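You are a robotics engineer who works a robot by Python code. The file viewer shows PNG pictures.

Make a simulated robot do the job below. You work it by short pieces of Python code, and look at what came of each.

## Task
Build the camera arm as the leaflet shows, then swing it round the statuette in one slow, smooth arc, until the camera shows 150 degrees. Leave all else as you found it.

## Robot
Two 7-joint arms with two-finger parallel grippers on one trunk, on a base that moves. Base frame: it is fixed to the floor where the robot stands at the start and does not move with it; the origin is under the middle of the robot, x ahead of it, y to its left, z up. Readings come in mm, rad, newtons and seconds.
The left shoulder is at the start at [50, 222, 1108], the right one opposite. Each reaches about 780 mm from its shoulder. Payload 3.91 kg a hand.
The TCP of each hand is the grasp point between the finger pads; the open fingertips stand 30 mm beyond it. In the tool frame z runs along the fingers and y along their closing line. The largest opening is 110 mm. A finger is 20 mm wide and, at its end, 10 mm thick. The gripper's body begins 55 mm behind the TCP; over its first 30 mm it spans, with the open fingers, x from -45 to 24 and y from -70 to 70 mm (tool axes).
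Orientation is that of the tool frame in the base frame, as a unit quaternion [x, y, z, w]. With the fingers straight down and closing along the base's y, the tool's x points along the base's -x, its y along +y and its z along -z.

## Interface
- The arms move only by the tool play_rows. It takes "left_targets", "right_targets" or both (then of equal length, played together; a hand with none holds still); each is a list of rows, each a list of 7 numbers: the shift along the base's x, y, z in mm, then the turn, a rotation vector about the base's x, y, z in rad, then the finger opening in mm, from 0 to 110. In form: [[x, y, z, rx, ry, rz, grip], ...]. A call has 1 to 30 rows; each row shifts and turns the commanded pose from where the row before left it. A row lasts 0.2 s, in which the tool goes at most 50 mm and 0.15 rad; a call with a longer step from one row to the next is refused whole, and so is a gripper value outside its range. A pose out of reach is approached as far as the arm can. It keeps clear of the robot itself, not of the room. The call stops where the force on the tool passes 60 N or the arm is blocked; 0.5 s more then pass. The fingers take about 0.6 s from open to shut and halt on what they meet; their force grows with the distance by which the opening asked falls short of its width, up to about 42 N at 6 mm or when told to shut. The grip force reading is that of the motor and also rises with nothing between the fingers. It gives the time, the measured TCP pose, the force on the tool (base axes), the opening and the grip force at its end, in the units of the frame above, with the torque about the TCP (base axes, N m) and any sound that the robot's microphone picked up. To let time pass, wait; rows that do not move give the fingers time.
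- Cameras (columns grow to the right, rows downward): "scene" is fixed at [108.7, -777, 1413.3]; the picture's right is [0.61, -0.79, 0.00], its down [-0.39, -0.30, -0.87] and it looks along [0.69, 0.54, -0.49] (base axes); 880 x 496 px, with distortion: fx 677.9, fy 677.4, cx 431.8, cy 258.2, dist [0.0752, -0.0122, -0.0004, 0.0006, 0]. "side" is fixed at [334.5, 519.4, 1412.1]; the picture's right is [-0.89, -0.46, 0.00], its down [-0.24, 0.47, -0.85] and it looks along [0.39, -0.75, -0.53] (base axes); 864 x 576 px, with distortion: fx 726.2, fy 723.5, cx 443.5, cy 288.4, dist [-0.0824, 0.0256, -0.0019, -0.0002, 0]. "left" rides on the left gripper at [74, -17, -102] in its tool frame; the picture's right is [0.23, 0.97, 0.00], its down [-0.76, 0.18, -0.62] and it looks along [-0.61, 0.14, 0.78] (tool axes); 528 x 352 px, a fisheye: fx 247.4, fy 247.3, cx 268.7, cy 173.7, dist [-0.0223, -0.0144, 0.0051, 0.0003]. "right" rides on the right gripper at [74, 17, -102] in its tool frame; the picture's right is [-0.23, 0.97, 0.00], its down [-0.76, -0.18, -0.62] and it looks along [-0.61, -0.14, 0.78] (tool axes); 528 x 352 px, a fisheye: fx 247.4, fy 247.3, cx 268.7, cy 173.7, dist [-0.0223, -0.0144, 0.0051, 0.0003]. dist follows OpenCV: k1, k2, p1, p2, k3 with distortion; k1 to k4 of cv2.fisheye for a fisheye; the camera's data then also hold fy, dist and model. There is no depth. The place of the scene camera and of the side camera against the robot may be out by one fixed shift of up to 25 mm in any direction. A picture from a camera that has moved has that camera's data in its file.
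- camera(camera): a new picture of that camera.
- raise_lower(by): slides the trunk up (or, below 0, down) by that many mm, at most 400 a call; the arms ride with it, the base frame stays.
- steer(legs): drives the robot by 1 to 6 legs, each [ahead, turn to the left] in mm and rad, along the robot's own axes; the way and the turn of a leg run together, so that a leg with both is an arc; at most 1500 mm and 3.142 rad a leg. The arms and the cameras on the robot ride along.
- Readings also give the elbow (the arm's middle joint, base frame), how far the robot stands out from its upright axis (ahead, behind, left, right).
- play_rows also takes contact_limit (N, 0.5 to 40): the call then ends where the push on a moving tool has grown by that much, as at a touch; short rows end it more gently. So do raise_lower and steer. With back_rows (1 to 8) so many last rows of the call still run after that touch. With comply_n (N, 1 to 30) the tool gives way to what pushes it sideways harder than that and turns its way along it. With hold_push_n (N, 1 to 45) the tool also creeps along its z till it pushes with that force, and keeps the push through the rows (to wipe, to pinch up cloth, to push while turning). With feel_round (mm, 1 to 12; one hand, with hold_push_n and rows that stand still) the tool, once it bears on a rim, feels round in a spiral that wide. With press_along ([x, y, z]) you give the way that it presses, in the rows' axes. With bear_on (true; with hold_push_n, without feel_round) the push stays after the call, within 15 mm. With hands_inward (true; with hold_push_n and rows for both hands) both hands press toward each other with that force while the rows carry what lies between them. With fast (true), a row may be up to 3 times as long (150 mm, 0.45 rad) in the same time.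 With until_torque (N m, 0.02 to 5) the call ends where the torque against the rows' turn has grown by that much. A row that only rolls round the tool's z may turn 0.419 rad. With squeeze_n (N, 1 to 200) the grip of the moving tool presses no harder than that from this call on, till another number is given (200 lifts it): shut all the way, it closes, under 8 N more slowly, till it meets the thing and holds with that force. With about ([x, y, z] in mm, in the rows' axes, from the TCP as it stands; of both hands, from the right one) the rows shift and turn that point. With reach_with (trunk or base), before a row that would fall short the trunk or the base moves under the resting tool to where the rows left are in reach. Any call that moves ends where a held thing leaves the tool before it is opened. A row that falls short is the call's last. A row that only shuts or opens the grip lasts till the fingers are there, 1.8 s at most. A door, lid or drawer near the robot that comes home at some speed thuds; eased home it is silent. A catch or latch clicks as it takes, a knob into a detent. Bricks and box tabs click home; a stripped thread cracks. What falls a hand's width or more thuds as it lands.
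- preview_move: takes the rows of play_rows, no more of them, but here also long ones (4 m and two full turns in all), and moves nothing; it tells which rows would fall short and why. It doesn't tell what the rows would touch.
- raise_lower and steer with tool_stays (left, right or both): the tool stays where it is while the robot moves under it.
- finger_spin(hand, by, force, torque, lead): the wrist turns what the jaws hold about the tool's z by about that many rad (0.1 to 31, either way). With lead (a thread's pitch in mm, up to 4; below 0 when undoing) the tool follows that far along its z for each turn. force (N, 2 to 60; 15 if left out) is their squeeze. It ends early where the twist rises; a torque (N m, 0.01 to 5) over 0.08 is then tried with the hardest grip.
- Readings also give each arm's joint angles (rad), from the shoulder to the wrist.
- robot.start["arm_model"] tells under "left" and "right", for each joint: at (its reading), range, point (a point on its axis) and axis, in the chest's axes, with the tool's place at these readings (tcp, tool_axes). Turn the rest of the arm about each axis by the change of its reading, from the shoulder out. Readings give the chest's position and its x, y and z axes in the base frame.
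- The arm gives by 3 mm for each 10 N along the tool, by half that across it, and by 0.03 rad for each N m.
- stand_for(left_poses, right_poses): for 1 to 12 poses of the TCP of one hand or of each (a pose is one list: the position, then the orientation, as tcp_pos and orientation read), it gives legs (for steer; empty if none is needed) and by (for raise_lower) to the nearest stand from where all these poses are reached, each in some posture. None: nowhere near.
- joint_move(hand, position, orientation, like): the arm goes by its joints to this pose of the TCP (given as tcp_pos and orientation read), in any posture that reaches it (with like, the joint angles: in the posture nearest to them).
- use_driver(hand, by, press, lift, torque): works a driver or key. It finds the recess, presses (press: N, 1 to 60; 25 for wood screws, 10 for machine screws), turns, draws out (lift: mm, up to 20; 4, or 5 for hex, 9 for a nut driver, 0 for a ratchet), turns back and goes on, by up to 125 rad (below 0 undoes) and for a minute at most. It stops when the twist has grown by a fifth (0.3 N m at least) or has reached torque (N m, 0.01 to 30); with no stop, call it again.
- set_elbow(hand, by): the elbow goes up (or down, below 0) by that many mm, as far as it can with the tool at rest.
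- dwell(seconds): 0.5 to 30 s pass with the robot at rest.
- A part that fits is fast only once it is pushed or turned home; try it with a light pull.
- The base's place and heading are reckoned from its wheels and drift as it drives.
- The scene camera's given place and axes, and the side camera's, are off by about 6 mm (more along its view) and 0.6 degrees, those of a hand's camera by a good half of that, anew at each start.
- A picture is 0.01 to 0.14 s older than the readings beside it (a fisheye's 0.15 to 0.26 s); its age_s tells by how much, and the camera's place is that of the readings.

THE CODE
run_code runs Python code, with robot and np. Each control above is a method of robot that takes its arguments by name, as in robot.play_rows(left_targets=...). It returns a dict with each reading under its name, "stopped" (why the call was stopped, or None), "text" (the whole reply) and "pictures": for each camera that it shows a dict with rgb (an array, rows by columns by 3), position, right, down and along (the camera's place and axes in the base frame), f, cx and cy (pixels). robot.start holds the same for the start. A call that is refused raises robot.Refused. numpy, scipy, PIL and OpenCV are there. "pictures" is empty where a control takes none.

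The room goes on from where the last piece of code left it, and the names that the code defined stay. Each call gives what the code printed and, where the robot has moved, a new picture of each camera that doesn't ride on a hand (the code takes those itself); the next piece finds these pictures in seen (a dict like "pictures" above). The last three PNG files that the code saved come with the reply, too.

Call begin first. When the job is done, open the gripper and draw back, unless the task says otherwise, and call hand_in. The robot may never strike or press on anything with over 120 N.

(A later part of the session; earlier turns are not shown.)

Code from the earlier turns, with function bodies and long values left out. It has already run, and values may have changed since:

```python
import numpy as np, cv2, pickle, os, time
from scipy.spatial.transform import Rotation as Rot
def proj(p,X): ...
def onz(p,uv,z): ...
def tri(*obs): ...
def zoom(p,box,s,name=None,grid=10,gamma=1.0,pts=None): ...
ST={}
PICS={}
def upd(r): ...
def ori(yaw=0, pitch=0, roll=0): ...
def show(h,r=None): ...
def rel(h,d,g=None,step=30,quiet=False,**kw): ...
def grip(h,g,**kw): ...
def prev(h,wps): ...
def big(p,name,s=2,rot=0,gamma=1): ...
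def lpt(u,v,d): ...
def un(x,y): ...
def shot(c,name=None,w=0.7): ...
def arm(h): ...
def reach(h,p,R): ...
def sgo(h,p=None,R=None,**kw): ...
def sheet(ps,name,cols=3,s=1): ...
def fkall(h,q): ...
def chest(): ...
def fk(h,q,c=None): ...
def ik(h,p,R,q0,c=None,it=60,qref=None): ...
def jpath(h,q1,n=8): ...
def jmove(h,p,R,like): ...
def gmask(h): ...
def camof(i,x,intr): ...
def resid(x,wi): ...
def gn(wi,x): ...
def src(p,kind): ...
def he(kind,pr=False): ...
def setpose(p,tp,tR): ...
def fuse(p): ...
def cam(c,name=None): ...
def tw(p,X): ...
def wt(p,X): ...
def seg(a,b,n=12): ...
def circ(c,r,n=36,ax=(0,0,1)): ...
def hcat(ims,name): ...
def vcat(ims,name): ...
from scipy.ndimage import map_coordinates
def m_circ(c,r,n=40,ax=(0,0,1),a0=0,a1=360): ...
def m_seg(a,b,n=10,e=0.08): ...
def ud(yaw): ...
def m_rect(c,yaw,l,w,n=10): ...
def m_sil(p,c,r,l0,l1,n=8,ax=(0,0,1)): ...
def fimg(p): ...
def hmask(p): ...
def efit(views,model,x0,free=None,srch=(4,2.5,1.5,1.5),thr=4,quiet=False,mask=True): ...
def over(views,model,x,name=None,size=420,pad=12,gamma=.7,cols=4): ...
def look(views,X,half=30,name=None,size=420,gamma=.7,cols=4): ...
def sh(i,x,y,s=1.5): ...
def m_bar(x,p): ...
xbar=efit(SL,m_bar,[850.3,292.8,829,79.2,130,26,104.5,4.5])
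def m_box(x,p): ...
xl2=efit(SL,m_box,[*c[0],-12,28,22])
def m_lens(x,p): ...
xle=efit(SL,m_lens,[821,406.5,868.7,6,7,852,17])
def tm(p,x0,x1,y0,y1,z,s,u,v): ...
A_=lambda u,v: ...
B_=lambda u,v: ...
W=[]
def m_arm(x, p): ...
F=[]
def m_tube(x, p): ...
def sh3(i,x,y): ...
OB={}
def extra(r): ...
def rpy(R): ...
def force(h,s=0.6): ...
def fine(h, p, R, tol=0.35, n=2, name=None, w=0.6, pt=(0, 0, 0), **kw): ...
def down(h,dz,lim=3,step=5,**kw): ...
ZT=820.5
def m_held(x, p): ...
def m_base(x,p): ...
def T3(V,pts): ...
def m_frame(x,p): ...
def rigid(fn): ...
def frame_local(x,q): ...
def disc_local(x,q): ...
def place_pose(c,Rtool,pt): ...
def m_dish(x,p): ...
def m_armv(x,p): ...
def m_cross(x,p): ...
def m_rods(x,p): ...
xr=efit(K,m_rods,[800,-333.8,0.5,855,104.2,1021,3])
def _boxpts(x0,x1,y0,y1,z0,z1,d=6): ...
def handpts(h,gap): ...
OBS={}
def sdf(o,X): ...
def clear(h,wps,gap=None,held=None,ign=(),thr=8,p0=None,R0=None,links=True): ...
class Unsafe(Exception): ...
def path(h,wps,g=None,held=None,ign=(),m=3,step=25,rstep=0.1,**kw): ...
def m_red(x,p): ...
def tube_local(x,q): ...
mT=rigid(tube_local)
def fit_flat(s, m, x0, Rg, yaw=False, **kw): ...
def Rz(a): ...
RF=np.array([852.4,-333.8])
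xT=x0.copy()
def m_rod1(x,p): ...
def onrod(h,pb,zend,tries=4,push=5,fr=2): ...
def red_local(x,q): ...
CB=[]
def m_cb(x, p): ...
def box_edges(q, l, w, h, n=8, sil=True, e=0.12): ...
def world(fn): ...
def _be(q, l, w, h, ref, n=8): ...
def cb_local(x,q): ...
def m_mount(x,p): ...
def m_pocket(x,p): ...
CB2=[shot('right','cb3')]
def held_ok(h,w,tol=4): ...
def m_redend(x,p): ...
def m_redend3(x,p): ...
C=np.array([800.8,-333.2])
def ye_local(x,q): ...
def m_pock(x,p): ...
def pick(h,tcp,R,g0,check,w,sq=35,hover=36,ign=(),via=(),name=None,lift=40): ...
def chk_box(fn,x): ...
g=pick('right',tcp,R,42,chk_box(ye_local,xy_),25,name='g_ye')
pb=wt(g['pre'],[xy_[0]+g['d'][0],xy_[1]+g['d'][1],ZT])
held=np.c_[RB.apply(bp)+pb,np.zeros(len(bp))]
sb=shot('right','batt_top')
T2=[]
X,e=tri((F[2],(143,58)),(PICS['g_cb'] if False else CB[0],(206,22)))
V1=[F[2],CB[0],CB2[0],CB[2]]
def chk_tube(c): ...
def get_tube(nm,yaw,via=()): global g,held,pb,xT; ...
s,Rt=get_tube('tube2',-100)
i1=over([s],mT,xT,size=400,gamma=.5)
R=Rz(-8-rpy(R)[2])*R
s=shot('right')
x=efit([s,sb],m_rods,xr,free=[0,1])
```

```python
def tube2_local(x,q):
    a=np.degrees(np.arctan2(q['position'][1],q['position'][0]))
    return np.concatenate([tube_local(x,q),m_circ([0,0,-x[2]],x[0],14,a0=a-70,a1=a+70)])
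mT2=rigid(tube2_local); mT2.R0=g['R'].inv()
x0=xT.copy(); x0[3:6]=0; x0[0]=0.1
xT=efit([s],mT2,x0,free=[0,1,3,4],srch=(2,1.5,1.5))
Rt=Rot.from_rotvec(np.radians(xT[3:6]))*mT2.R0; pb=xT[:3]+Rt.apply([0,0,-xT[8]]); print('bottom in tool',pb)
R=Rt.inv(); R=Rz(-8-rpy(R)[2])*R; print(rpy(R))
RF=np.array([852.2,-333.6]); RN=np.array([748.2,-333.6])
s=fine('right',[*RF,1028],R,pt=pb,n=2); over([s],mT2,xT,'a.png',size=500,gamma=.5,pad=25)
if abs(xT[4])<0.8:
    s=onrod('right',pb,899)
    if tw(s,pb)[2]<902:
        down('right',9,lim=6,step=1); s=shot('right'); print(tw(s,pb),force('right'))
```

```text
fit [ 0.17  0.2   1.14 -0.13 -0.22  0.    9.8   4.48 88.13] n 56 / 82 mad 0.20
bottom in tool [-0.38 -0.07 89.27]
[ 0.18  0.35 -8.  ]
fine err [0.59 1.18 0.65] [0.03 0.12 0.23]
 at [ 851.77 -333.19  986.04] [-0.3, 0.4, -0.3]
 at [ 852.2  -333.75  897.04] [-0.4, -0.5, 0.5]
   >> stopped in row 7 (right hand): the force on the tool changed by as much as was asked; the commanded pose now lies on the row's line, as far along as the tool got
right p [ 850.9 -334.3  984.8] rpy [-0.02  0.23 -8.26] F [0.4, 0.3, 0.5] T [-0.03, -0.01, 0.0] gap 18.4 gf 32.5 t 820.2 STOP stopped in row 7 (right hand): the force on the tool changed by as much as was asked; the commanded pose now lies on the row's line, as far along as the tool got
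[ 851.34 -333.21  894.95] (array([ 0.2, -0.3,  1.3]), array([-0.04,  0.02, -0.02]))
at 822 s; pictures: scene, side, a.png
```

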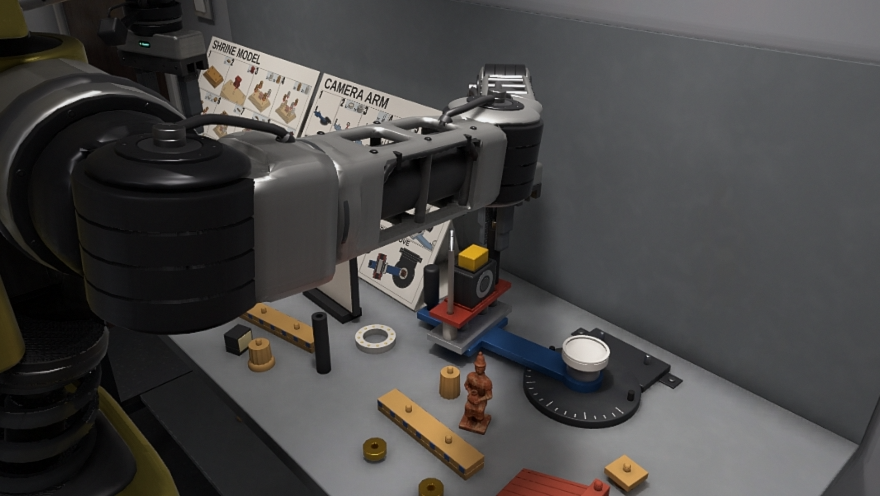

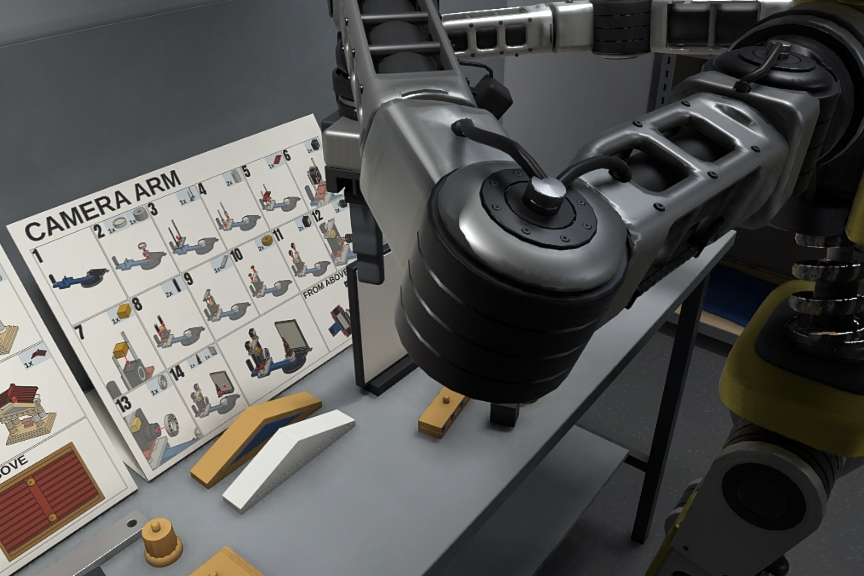

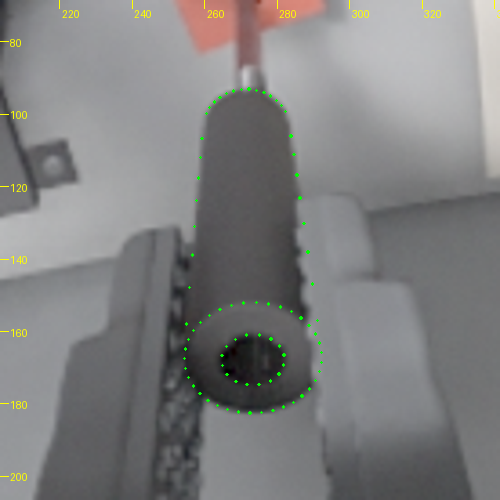

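```python
grip('right',34); rel('right',[0,0,90],step=6,contact_limit=6,quiet=True)
OBS['tubeF']=('cyl',*RF,10,983)
s,Rt=get_tube('tube1',-30,via=[([760,-300,1085],ori(-15,0)),([630,-230,1060],ori(-30,0))])
mT2.R0=g['R'].inv(); x0=xT.copy(); x0[3:6]=0
xT=efit([s],mT2,x0,free=[0,1,3,4],srch=(2,1.5,1.5))
Rt=Rot.from_rotvec(np.radians(xT[3:6]))*mT2.R0; pb=xT[:3]+Rt.apply([0,0,-xT[8]]); print('bottom in tool',pb)
R=Rt.inv(); R=Rz(-8-rpy(R)[2])*R; print(rpy(R))
path('right',[([630,-230,1060],g['R']),([680,-300,1135],R),(place_pose([*RN,1042],R,pb),R)],held=held)
s=fine('right',[*RN,1028],R,pt=pb,n=2); over([s],mT2,xT,'a.png',size=500,gamma=.5,pad=25)
if abs(xT[4])<0.8:
    s=onrod('right',pb,899)
    if tw(s,pb)[2]<902:
        down('right',9,lim=6,step=1); s=shot('right'); print(tw(s,pb),force('right'))
```

```text
right p [ 850.9 -334.4  984.8] rpy [ 0.1   0.24 -8.26] F [-1.1, 0.3, 0.1] T [0.0, 0.01, -0.01] gap 34.4 gf 0.1 t 822.1 
right at [ 621.2 -216.8  949.4] [  0.39  -0.13 -29.55] elbow [593.9, -501.2, 1173.2] chest z 1232.9
fine err [-0.37 -0.18 -0.8 ] [ 0.15 -0.23  0.11]
fit [ 621.48 -216.36  908.26    9.91    4.6 ] n 64 / 64 mad 0.31
  close: {('finger', 'tube1'): (8.0, [621.0, -216.0, 937.0])}
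fit [ 620.85 -216.06  908.26    9.91    4.6 ] n 63 / 64 mad 0.45
pre-grasp [ 619.34 -215.46  909.65] offset [ 0.25 -0.47]
right p [ 619.6 -214.7  909.6] rpy [ -0.14   0.08 -30.13] F [0.0, 0.6, -0.4] T [-0.02, -0.02, 0.01] gap 18.4 gf 33.2 t 836.2 
[-1.61  0.    1.39  0.    0.    0.    9.91  4.6  87.76]
fit [-1.29  0.26  1.39  0.13 -0.22  0.    9.91  4.6  87.76] n 40 / 68 mad 0.33
bottom in tool [-1.79  0.34 89.14]
fit [-1.28  0.27  1.39  0.18 -0.35  0.    9.91  4.6  87.76] n 54 / 82 mad 0.27
bottom in tool [-1.98  0.27 89.14]
[-0.    0.46 -8.  ]
right at [ 746.8 -334.5 1131.2] [-0.16  0.56 -8.15] elbow [583.8, -567.5, 1270.3] chest z 1233.9
fine err [ 0.16  0.3  -0.16] [-0.19  0.26  0.09]
   >> stopped in row 5 (right hand): the force on the tool changed by as much as was asked; the commanded pose now lies on the row's line, as far along as the tool got
 at [ 747.98 -333.13 1022.16] [-0.2, 0.5, -0.1]
   >> the right tool went since the first touch: [0.5, -2.2, -76.1]
 felt [ 747.41 -333.71  946.67] [0.6, -0.5, 0.1]
 at [ 747.21 -333.92  898.98] [0.1, 0.0, -0.8]
   >> stopped in row 8 (right hand): the force on the tool changed by as much as was asked; the commanded pose now lies on the row's line, as far along as the tool got
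right p [ 746.5 -334.4  983.3] rpy [ 0.54  0.5  -8.14] F [-0.3, -0.6, 0.4] T [-0.01, 0.0, -0.02] gap 18.4 gf 32.9 t 865.0 STOP stopped in row 8 (right hand): the force on the tool changed by as much as was asked; the commanded pose now lies on the row's line, as far along as the tool got
[ 747.76 -334.11  894.74] (array([0.3, 0.3, 0.9]), array([0.01, 0.02, 0.03]))
at 866 s; pictures: scene, side, a.png
```

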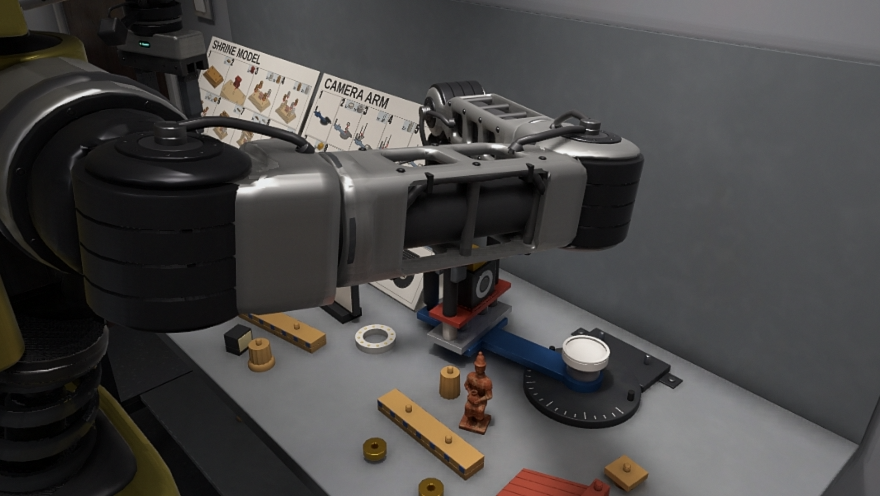

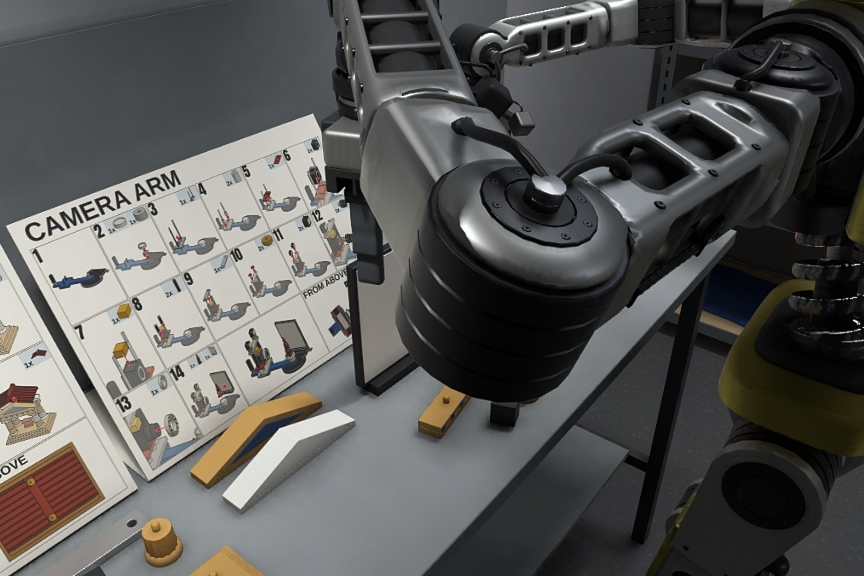

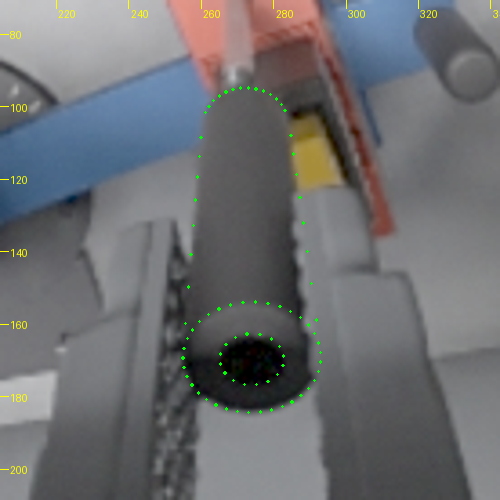

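```python
grip('right',34); rel('right',[0,0,90],step=6,contact_limit=6,quiet=True)
OBS['tubeN']=('cyl',*RN,10,983)
path('right',[([720,-480,1090],ori(-30,0)),([660,-640,1090],ori(-60,0))],g=60)
upd(robot.raise_lower(by=-60)); print(ST['chest position'])
B2=[]
for i,(p,R) in enumerate([([800,270,950],ori(20,12)),([830,275,930],ori(78.6,10)),([810,350,945],ori(50,25))]):
    path('left',([([720,170,1040],ori(20,5))] if i==0 else [])+[(p,R)],g=80); B2.append(shot('left',f'b2_{i}'))
def fitshift(views,m,x,free,rng=6):
    best=None
    for dx in(-rng/2,0,rng/2):
        for dy in(-rng/2,0,rng/2):
            y=np.array(x,float); y[0]+=dx; y[1]+=dy; y=efit(views,m,y,free=free,quiet=True,srch=(3,2,1.5))
            sc=0
            for p in views:
                M=m(y,p); uv=proj(p,M[:,:3]); F_=fimg(p).mean(2); gy,gx=np.gradient(F_); sc+=np.minimum(map_coordinates(np.hypot(gx,gy),[uv[:,1],uv[:,0]],order=1),15).mean()
            if best is None or sc>best[0]: best=(sc,y)
    print('best',best[1]); return best[1]
xbar2=fitshift(B2,m_bar,[851,293,*xbar[2:]],[0,1,2,3]); sh_=xbar2[:2]-xbar[:2]
xl22=efit(B2,m_box,[*(xl2[:2]+sh_),*xl2[2:]],free=[0,1,2,3]); xle2=efit(B2,m_lens,[*(xle[:2]+sh_),*xle[2:]],free=[0,1,2,5])
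vcat([over(B2,m_bar,xbar2,size=500),hcat([over(B2,m_box,xl22,size=250,gamma=.5),over(B2,m_lens,xle2,size=250,gamma=.5)],None)],'a.png')
```

```text
right p [ 746.3 -334.6  983.4] rpy [ 0.79  0.17 -8.15] F [-0.6, -1.2, 0.5] T [-0.02, -0.02, 0.0] gap 34.6 gf 0.0 t 866.8 
right at [ 659.5 -640.9 1089.9] [ -0.1   -0.06 -59.33] elbow [395.2, -747.3, 1237.0] chest z 1233.9
[292.5, -238.8, 1176.6]
left at [799.8 269.3 950.4] [  0.01 -11.89  19.91] elbow [474.7, 254.9, 1165.3] chest z 1176.6
left at [829.  275.8 928.4] [  0.34 -10.08  78.73] elbow [536.1, 226.6, 1153.1] chest z 1174.9
left at [809.9 348.6 945.6] [ -0.58 -25.13  50.32] elbow [472.9, 256.2, 1166.3] chest z 1174.9
best [851.51 291.21 829.6   78.87 131.26  27.97 104.36   4.56]
fit [802.01 314.85 849.35 -17.33  29.34  24.15] n 84 / 96 mad 0.34
fit [823.2  405.25 869.76   6.21   8.13 850.84  18.97] n 174 / 240 mad 0.28
at 884 s; pictures: scene, side, a.png
```

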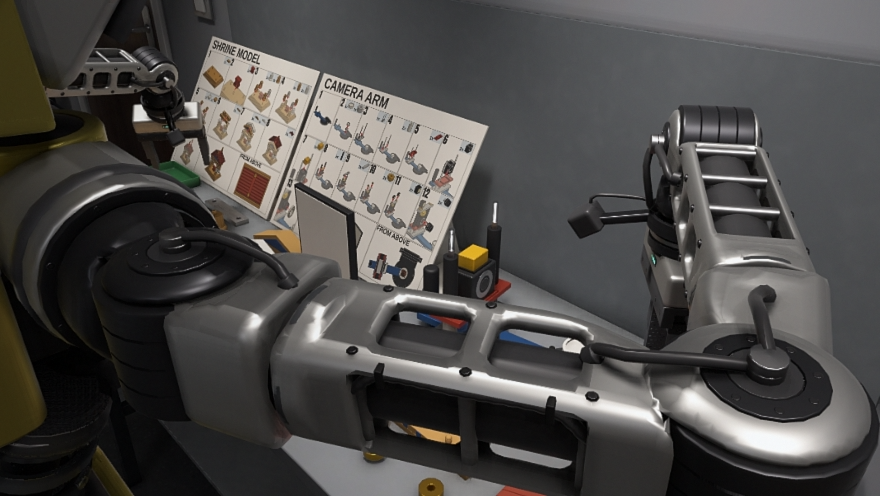

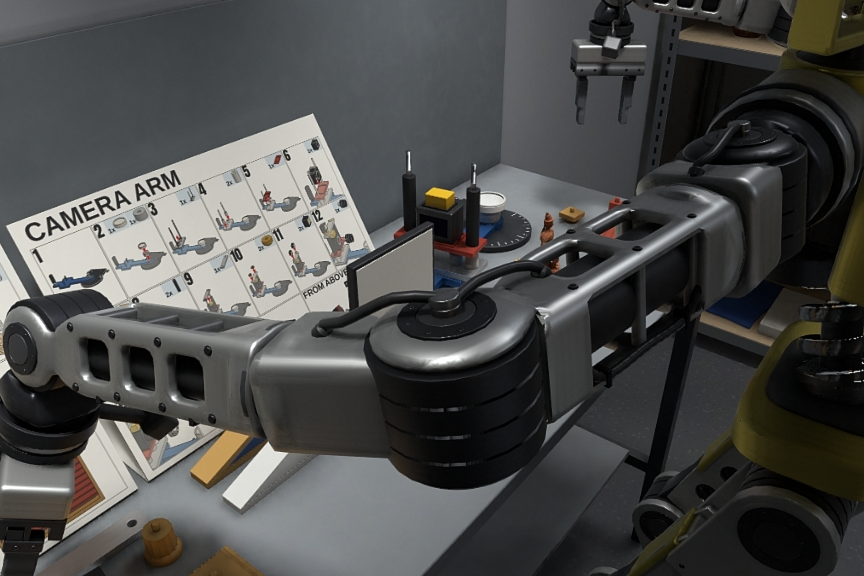

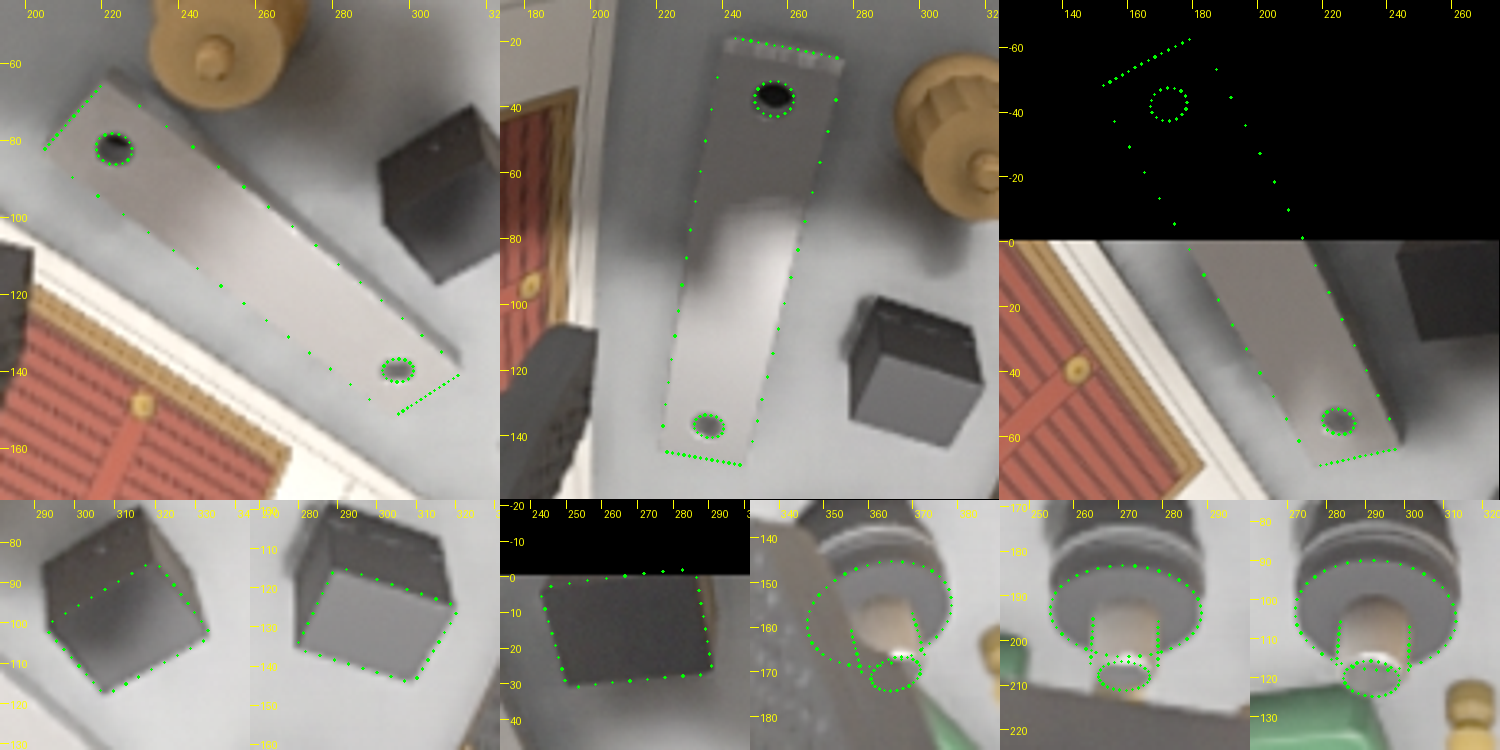

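```python
E=onz(B2[1],[(202.5,25),(200.5,80)],ZT+1); E2=onz(B2[0],[(215,113),(280,158)],ZT+1); u,v=ud(xbar2[3]); print(E,E2,[(e-xbar2[:3])@v for e in np.r_[E,E2]])
e0=np.r_[E,E2].mean(0); nn=Rz(-9.4).apply([np.cos(np.radians(30)),0,-np.sin(np.radians(30))]); up=Rz(-9.4).apply([np.sin(np.radians(30)),0,np.cos(np.radians(30))]); al=Rz(-9.4).apply([0,1,0])
OBS['leaflet2']=('obox',e0+al*120+up*150+nn*20,np.array([al,up,nn]),np.array([215,152,20]))
OBS['leaflet']=('obox',e0-al*310+up*150+nn*20,np.array([al,up,nn]),np.array([215,152,20])); print(OBS['leaflet'][1]-nn*20,lpt(210,150,1.5))
OBS['bar']=('box',xbar2[0],xbar2[1],xbar2[3],132,28,830); OBS['lamp2']=('box',xl22[0],xl22[1],xl22[3],30,26,850); OBS['lens']=('cyl',xle2[0],xle2[1],19.5,871)
c3=tri((B2[0],(249,58)),(B2[1],(321,60))); print(c3); OBS['column3']=('cyl',c3[0][0],c3[0][1],19,868)
R=ori(xbar2[3],10); gpt=np.array([xbar2[0],xbar2[1],0])-u*15; tcp=gpt+[0,0,ZT+1.5]-R.apply([0,0,30])+[0,0,10*np.sin(np.radians(10))]; print(tcp)
print(clear('left',[(tcp,R)],gap=40,p0=tcp+[0,0,70],R0=R,thr=15),reach('left',tcp,R))
```

```text
[[884.93 229.71 821.5 ]
 [891.97 281.95 821.5 ]] [[885.98 250.17 821.5 ]
 [904.18 348.56 821.5 ]] [np.float64(-44.67160347040806), np.float64(-41.4871564468965), np.float64(-41.74502905395398), np.float64(-40.618334709643314)]
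[915.13 -40.49 951.4 ] [910.23 -30.71 954.2 ]
(array([794.69, 245.21, 856.52]), [0.5, 0.5])
[847.6  271.38 853.28]
  close: {('finger', 'column3'): (5.9, [848.0, 271.0, 853.0]), ('finger', 'lamp2'): (9.6, [848.0, 271.0, 871.0]), ('finger', 'bar'): (6.0, [848.0, 271.0, 853.0]), ('finger', 'table'): (1.5, [848.0, 271.0, 853.0]), ('finger', 'leaflet2'): (10.9, [848.0, 271.0, 853.0])}
1.5 (True, 'every row is in reach')
at 884 s; pictures: scene, side
```

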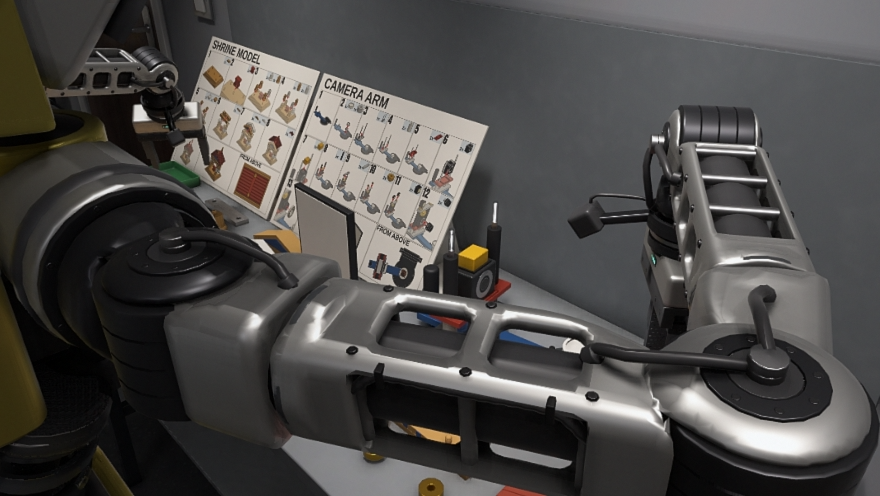

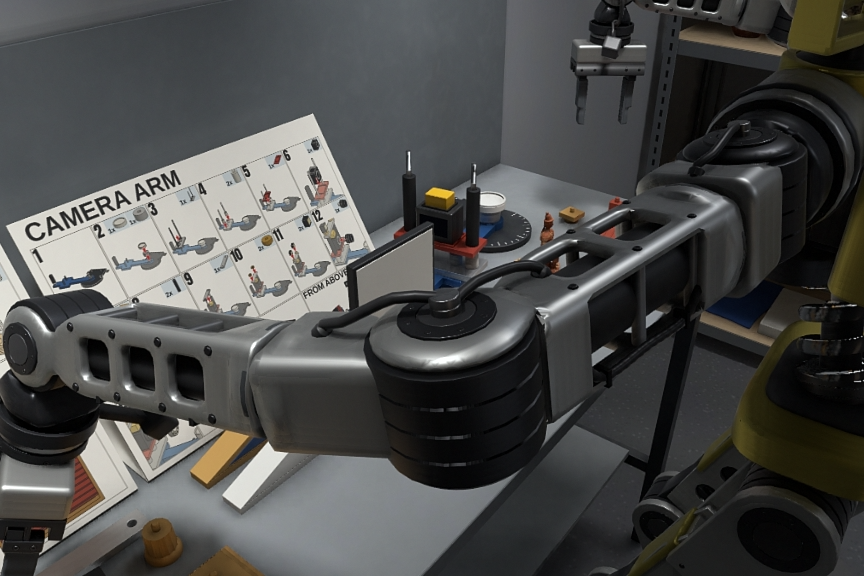

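```python
tcp=tcp+u*7+[0,0,0.5]
def chk_m(m,x):
    def f(s):
        y=efit([s],m,x,free=[0,1],srch=(4,2.5,1.5)); return (y-np.array(x))[:2]
    return f
path('left',[([810,300,960],ori(60,15))],g=40)
g=pick('left',tcp,R,40,chk_m(m_bar,xbar2),28,sq=200,name='g_bar',lift=50); del OBS['bar']
def bar_local(x,q): return np.concatenate([m_rect([0,0,0],0,131.3,28,14),m_circ([52.1,0,0],4.56,16),m_circ([-52.1,0,0],4.56,16)])
mR=rigid(bar_local); mR.R0=g['R'].inv()*Rz(xbar2[3])
s=shot('left'); x0=np.array([*wt(g['pre'],xbar2[:3]+[*g['d'],0]),0,0,0]); print(x0)
xR=fit_flat(s,mR,x0,g['R'],yaw=True); print(xR); xR2=efit([s],mR,xR,free=[0,1,2,4,5]); over([s],mR,xR,'a.png',size=500,gamma=.6)
```

```text
left at [809.1 300.6 962.1] [  0.12 -15.3   59.53] elbow [493.2, 245.8, 1165.6] chest z 1174.9
left at [850.5 279.  892. ] [-0.04 -9.62 78.85] elbow [564.3, 199.1, 1137.6] chest z 1175.4
fine err [-0.13  0.55 -0.61] [-0.31 -0.03  0.11]
fit [851.49 291.51 829.6   78.87 131.26  27.97 104.36   4.56] n 85 / 88 mad 0.63
  close: {('finger', 'bar'): (6.0, [849.0, 278.0, 854.0]), ('finger', 'table'): (2.0, [849.0, 278.0, 854.0]), ('finger', 'lamp2'): (6.2, [849.0, 278.0, 854.0])}
fit [851.36 291.33 829.6   78.87 131.26  27.97 104.36   4.56] n 73 / 88 mad 0.69
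pre-grasp [849.16 277.69 853.14] offset [-0.15  0.12]
left p [849.1 277.4 853.6] rpy [  0.02 -10.27  78.92] F [1.0, 0.0, 0.1] T [-0.05, 0.05, 0.03] gap 27.3 gf 42.4 t 893.0 
[-9.39  0.48 25.62  0.    0.    0.  ]
fit [ 0.39  0.19 -0.  ] n 63 / 88 mad 0.40
[-9.66  0.14 25.67  0.   -0.    0.  ]
fit [-9.4   0.08 25.22  0.   -0.07  0.05] n 61 / 88 mad 0.39
at 896 s; pictures: scene, side, a.png
```

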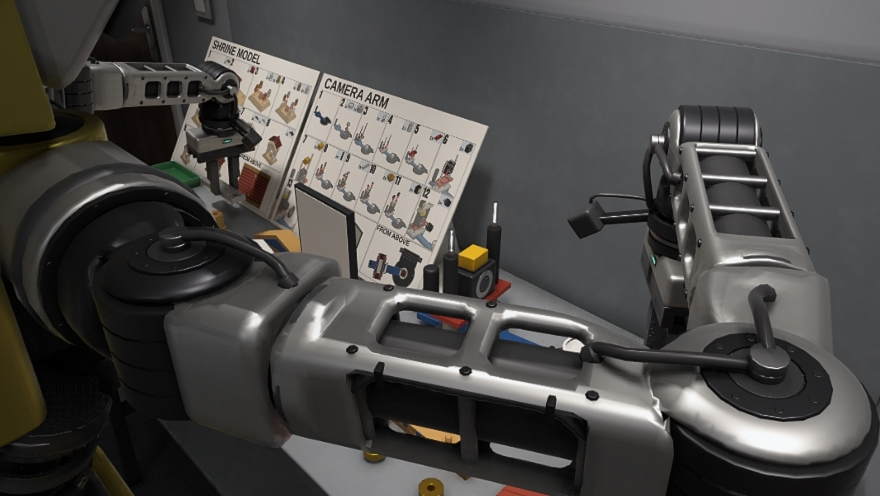

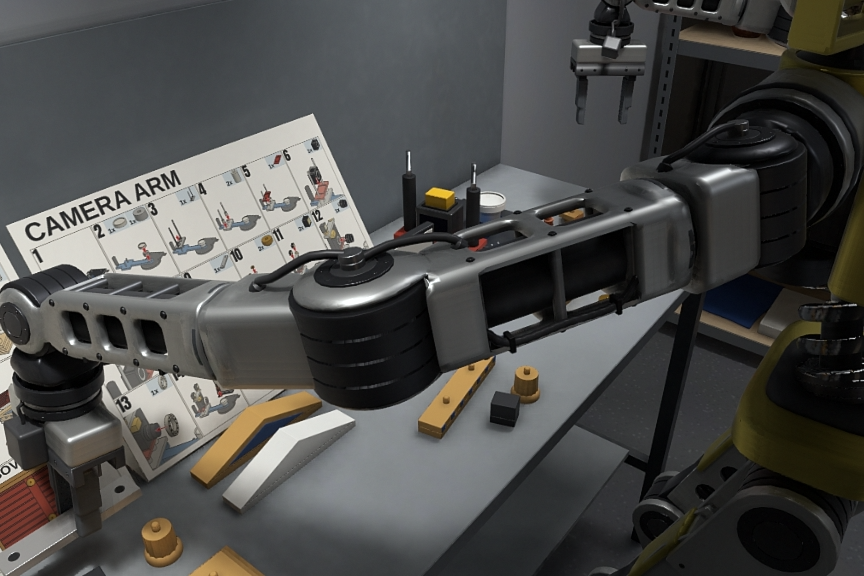

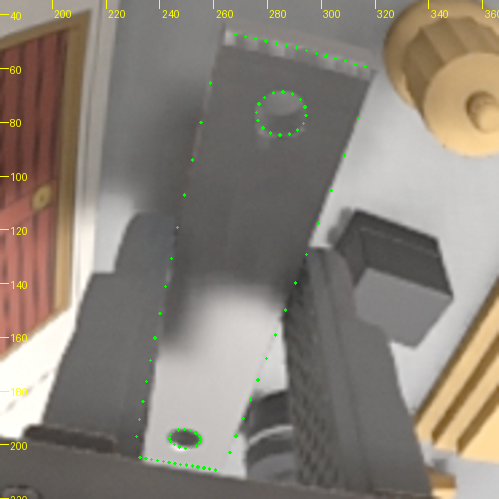

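```python
xR[:3]=[-9.5,0.1,25.5]
Rp=Rot.from_rotvec(np.radians(xR[3:6]))*mR.R0; R=Rz(0.05)*Rp.inv(); print(rpy(R))
pb=xR[:3]+Rp.apply([0,0,-9]); C=(RF+RN)/2
bp=_boxpts(-66,66,-14,14,-9,0,10); held=np.c_[Rp.apply(bp)+xR[:3],np.zeros(len(bp))]
path('left',[([800,260,980],g['R']),([720,120,1050],ori(50,10))],held=held)
upd(robot.raise_lower(by=35))
path('left',[([700,-150,1090],ori(15,10)),(place_pose([*C,1055],R,pb),R),(place_pose([*C,1040],R,pb),R)],held=held)
held_ok('left',28)
print(clear('left',[(place_pose([*C,983],R,pb),R)],thr=15))
s=fine('left',[*C,1026],R,pt=pb,n=1)
def bar_holes(x,q): return np.concatenate([m_seg([-60,s_*14,0],[60,s_*14,0],14) for s_ in(1,-1)]+[m_circ([52.1,0,0],4.56,16),m_circ([-52.1,0,0],4.56,24)])
mH=rigid(bar_holes); mH.R0=mR.R0
xR=fit_flat(s,mH,xR,g['R'],yaw=True,srch=(2,1.5)); pb=xR[:3]+Rp.apply([0,0,-9]); print(xR,tw(s,pb))
xe=efit([s],m_redend,[*C,-0.2],free=[0,1])
uv=np.r_[proj(s,np.r_[circ([*RN,1022.2],3.2,12),circ([*RF,1022.2],3.2,12)]),proj(s,mH(xR,s)[:,:3]),proj(s,m_redend(xe,s)[:,:3])]
zoom(s,(210,0,340,215),4.5,'a.png',pts=uv,gamma=.6)
```

```text
[  0.09 -10.25  -0.06]
left at [ 720.2  120.2 1051.9] [ -0.09 -10.22  50.15] elbow [469.9, 259.8, 1178.8] chest z 1175.4
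left at [ 786.6 -332.9 1073. ] [  0.24 -10.33  -0.14] elbow [673.1, -54.6, 1227.2] chest z 1209.0
15
fine err [-0.32 -0.39  1.27] [-0.25 -0.01  0.13]
fit [0.2  0.11 0.12] n 51 / 68 mad 0.23
[-9.64 -0.07 25.53 -0.02  0.   -0.11] [ 800.66 -333.27 1024.72]
fit [ 798.88 -333.82   -0.2 ] n 30 / 44 mad 0.18
at 907 s; pictures: scene, side, a.png
```

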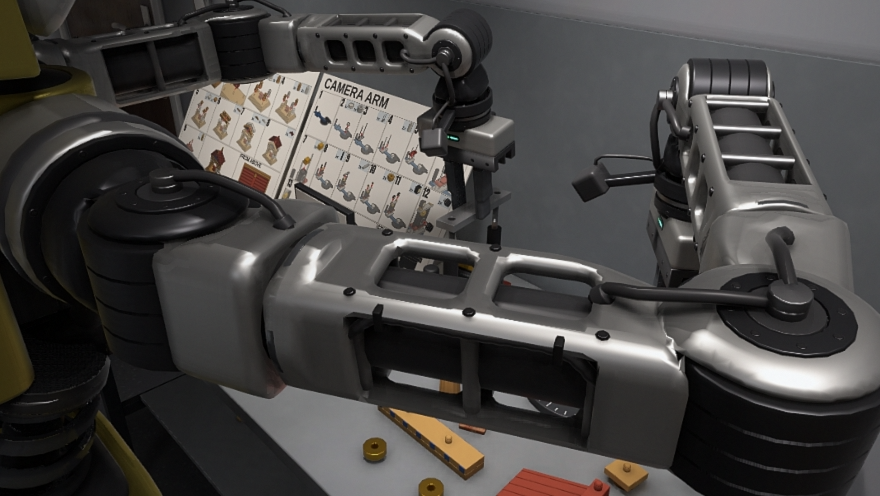

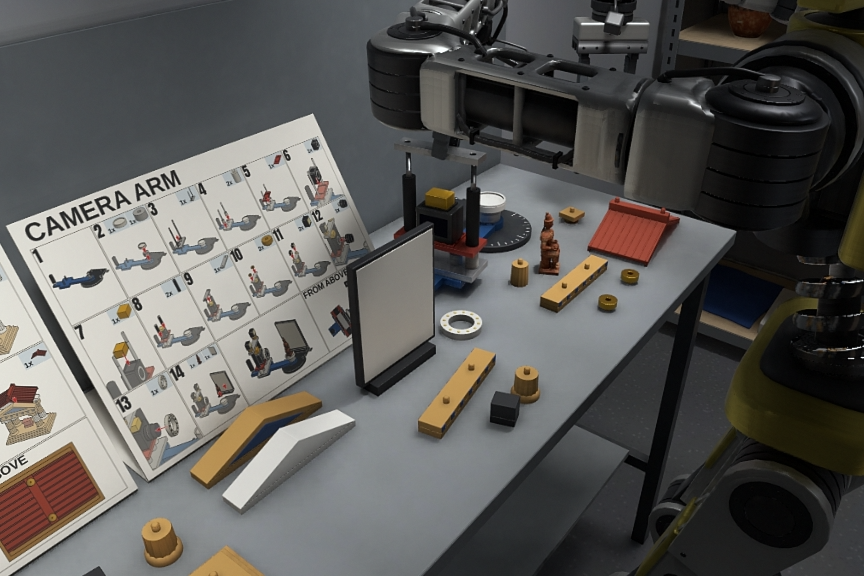

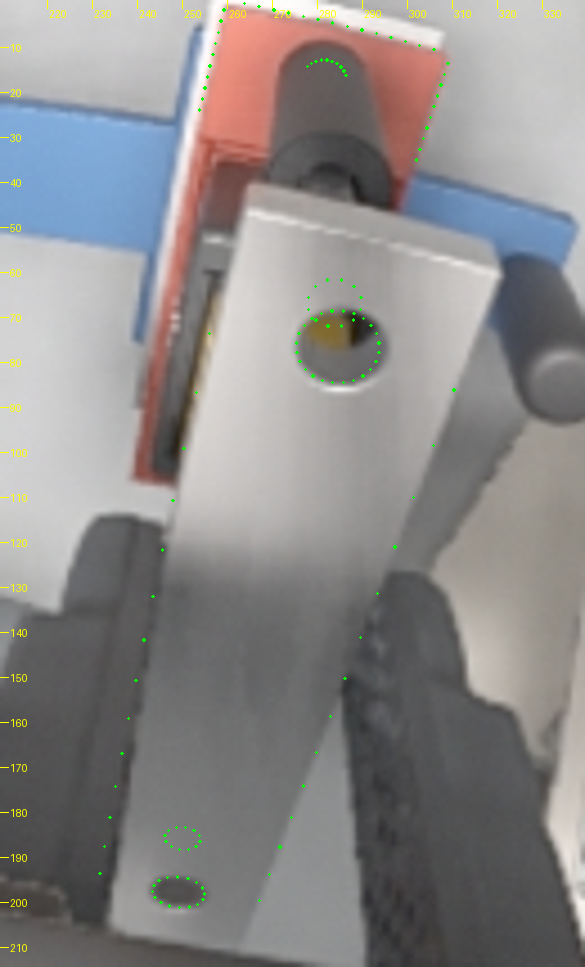

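```python
import inspect, glob
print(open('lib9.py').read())
print(OB); print(OBS)
s=shot('left','bar_a'); print(tw(s,pb), rpy(s['R']*Rp) if 'Rp' in globals() else None); big(s,'a.png')
```

```text
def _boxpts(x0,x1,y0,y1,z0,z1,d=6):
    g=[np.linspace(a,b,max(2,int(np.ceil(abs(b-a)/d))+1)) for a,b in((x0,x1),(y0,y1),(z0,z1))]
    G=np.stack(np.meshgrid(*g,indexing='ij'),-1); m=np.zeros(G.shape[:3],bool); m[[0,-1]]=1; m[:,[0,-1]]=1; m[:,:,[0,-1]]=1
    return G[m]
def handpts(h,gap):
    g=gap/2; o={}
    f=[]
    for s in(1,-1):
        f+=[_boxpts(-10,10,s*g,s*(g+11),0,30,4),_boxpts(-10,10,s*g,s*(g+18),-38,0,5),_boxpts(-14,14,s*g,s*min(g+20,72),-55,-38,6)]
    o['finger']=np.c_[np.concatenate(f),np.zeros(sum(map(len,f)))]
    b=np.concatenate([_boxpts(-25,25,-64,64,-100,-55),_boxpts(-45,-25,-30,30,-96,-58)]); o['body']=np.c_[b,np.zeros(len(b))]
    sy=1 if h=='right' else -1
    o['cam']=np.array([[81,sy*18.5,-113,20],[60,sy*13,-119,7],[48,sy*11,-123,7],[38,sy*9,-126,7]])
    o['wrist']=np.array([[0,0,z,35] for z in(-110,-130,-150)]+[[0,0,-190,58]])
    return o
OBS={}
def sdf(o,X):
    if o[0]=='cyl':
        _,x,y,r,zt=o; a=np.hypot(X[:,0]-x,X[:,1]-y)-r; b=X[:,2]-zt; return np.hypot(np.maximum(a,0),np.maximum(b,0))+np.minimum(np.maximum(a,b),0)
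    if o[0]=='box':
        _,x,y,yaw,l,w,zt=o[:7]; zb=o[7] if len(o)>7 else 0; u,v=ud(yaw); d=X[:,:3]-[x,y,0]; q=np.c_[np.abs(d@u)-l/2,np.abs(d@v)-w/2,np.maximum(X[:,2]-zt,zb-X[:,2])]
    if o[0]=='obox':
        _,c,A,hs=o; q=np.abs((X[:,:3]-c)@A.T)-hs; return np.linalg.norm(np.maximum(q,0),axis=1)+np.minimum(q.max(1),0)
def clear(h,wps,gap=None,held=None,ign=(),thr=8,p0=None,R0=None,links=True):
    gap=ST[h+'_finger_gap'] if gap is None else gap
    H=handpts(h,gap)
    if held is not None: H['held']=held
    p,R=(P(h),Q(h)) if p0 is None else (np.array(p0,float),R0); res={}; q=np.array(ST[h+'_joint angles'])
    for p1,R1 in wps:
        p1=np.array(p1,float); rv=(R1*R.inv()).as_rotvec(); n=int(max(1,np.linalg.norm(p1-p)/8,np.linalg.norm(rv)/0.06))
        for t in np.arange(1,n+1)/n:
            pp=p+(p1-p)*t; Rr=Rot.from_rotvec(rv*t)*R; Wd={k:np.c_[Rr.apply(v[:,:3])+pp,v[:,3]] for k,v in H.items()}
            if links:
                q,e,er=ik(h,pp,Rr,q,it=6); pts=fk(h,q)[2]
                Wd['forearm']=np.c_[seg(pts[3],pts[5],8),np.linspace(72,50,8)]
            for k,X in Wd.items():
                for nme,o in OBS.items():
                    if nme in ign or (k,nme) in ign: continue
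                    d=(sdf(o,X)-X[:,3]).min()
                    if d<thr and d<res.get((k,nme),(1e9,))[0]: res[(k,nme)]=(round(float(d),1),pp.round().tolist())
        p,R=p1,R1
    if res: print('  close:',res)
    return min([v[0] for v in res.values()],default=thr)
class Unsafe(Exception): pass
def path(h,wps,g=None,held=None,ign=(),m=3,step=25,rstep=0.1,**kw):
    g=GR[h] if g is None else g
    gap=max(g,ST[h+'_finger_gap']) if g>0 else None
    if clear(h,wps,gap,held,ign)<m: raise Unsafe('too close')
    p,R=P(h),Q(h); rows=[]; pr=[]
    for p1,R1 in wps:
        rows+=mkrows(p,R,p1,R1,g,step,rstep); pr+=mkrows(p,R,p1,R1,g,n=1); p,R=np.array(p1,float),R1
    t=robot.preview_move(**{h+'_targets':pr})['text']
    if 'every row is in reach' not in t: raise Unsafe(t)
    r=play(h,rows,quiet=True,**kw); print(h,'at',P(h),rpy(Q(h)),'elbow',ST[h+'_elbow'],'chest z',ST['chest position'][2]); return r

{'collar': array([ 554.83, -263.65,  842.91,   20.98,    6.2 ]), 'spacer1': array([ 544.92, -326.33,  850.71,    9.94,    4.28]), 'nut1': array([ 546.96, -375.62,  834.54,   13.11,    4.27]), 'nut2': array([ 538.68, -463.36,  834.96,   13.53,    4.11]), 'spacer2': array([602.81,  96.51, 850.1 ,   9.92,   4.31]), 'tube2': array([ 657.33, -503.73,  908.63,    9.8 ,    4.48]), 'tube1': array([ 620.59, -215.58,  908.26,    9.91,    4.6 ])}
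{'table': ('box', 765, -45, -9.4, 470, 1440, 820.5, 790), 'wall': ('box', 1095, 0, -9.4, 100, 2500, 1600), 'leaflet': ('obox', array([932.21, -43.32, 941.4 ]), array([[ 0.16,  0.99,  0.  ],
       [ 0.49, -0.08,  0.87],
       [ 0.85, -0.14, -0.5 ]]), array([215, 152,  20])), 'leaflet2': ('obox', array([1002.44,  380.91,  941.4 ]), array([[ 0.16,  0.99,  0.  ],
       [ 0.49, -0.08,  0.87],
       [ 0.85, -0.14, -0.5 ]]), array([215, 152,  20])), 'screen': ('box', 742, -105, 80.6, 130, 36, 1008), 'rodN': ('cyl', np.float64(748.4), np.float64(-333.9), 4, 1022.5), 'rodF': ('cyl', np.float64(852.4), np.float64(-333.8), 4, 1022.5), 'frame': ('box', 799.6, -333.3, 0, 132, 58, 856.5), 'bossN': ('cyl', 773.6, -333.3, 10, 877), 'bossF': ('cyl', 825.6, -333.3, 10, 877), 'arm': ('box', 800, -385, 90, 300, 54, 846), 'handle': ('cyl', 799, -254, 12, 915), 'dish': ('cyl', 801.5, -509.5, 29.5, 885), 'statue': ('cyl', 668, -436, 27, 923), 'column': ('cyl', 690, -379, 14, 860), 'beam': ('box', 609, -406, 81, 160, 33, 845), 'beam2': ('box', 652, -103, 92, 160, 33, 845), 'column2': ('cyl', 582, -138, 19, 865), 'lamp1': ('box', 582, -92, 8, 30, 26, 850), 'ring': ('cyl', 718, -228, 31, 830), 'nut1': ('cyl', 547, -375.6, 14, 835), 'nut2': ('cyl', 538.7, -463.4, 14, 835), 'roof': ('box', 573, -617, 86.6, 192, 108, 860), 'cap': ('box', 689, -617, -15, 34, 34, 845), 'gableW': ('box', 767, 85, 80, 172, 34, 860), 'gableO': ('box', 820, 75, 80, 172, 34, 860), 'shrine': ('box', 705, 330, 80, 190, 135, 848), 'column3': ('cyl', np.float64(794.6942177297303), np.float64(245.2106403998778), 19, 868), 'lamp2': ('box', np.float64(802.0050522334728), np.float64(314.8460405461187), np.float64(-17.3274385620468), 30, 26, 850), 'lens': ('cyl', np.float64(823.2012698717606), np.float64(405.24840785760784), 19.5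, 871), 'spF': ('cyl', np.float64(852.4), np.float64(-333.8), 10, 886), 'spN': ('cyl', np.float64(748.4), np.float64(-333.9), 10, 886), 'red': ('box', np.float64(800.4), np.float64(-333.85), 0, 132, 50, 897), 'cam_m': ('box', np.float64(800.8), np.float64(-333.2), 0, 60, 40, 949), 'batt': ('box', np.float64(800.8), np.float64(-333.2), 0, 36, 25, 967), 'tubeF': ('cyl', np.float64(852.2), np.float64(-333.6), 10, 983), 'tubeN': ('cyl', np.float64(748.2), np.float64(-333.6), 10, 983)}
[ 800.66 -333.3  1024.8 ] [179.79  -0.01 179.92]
at 907 s; pictures: scene, side, a.png
```

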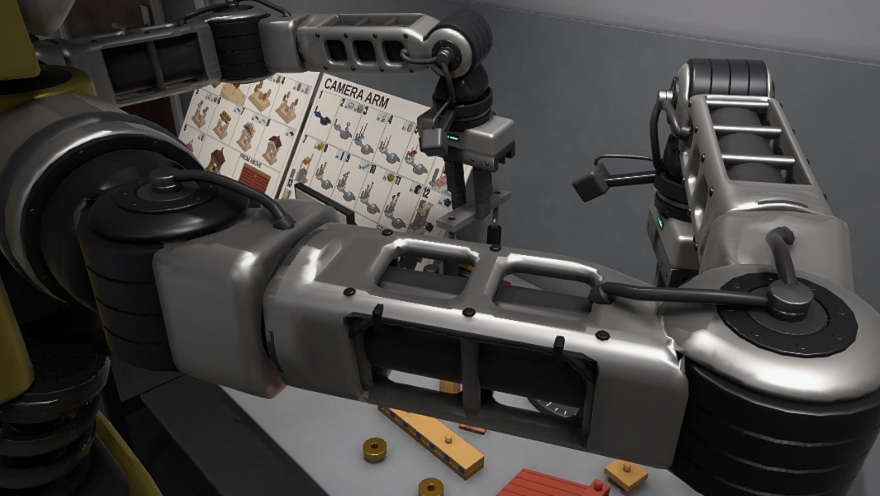

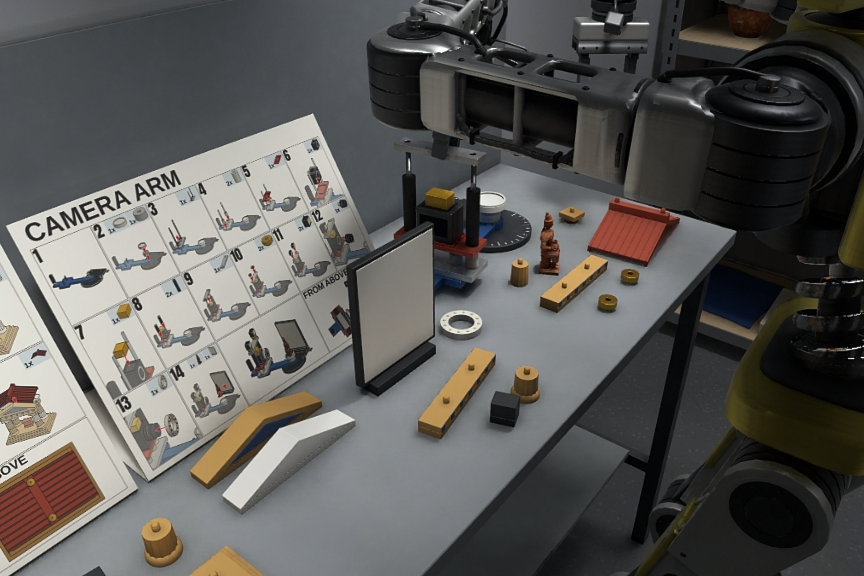

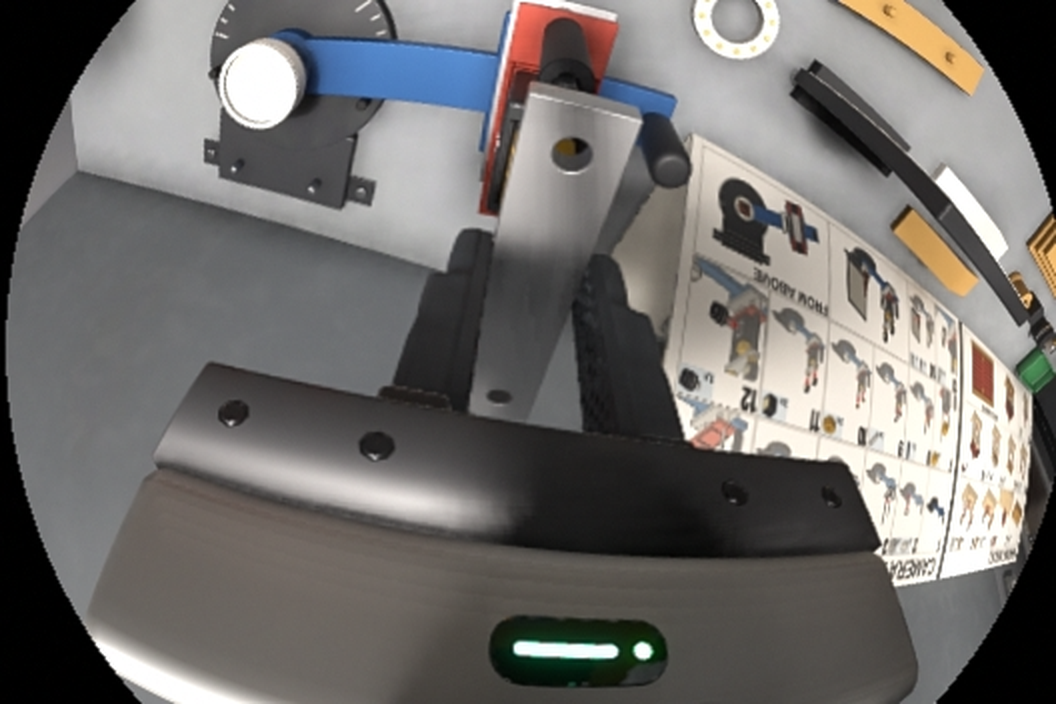

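```python
rel('left',[-1,-0.3,0],quiet=True)
s=onrod('left',pb,986)
print(tw(s,pb)); show('left'); big(s,'a.png')
```

```text
>> stopped in row 20 (left hand): the force on the tool changed by as much as was asked; the commanded pose now lies on the row's line, as far along as the tool got
 at [ 799.33 -333.1   992.42] [-0.3, -1.8, -0.4]
   >> the left tool went since the first touch: [0.4, -0.9, -9.9]
   >> stopped in row 5 (left hand): it sank and bears again, or is held from two sides; the commanded pose is now the measured one
 felt [ 800.   -333.83  982.29] [-0.1, -0.7, -0.4]
[ 800.   -333.83  982.29]
left p [ 786.9 -334.1 1014.9] rpy [  0.38 -10.33  -0.38] F [0.3, -0.6, 0.3] T [-0.01, 0.0, 0.0] gap 26.8 gf 42.0 t 919.1
at 919 s; pictures: scene, side, a.png
```

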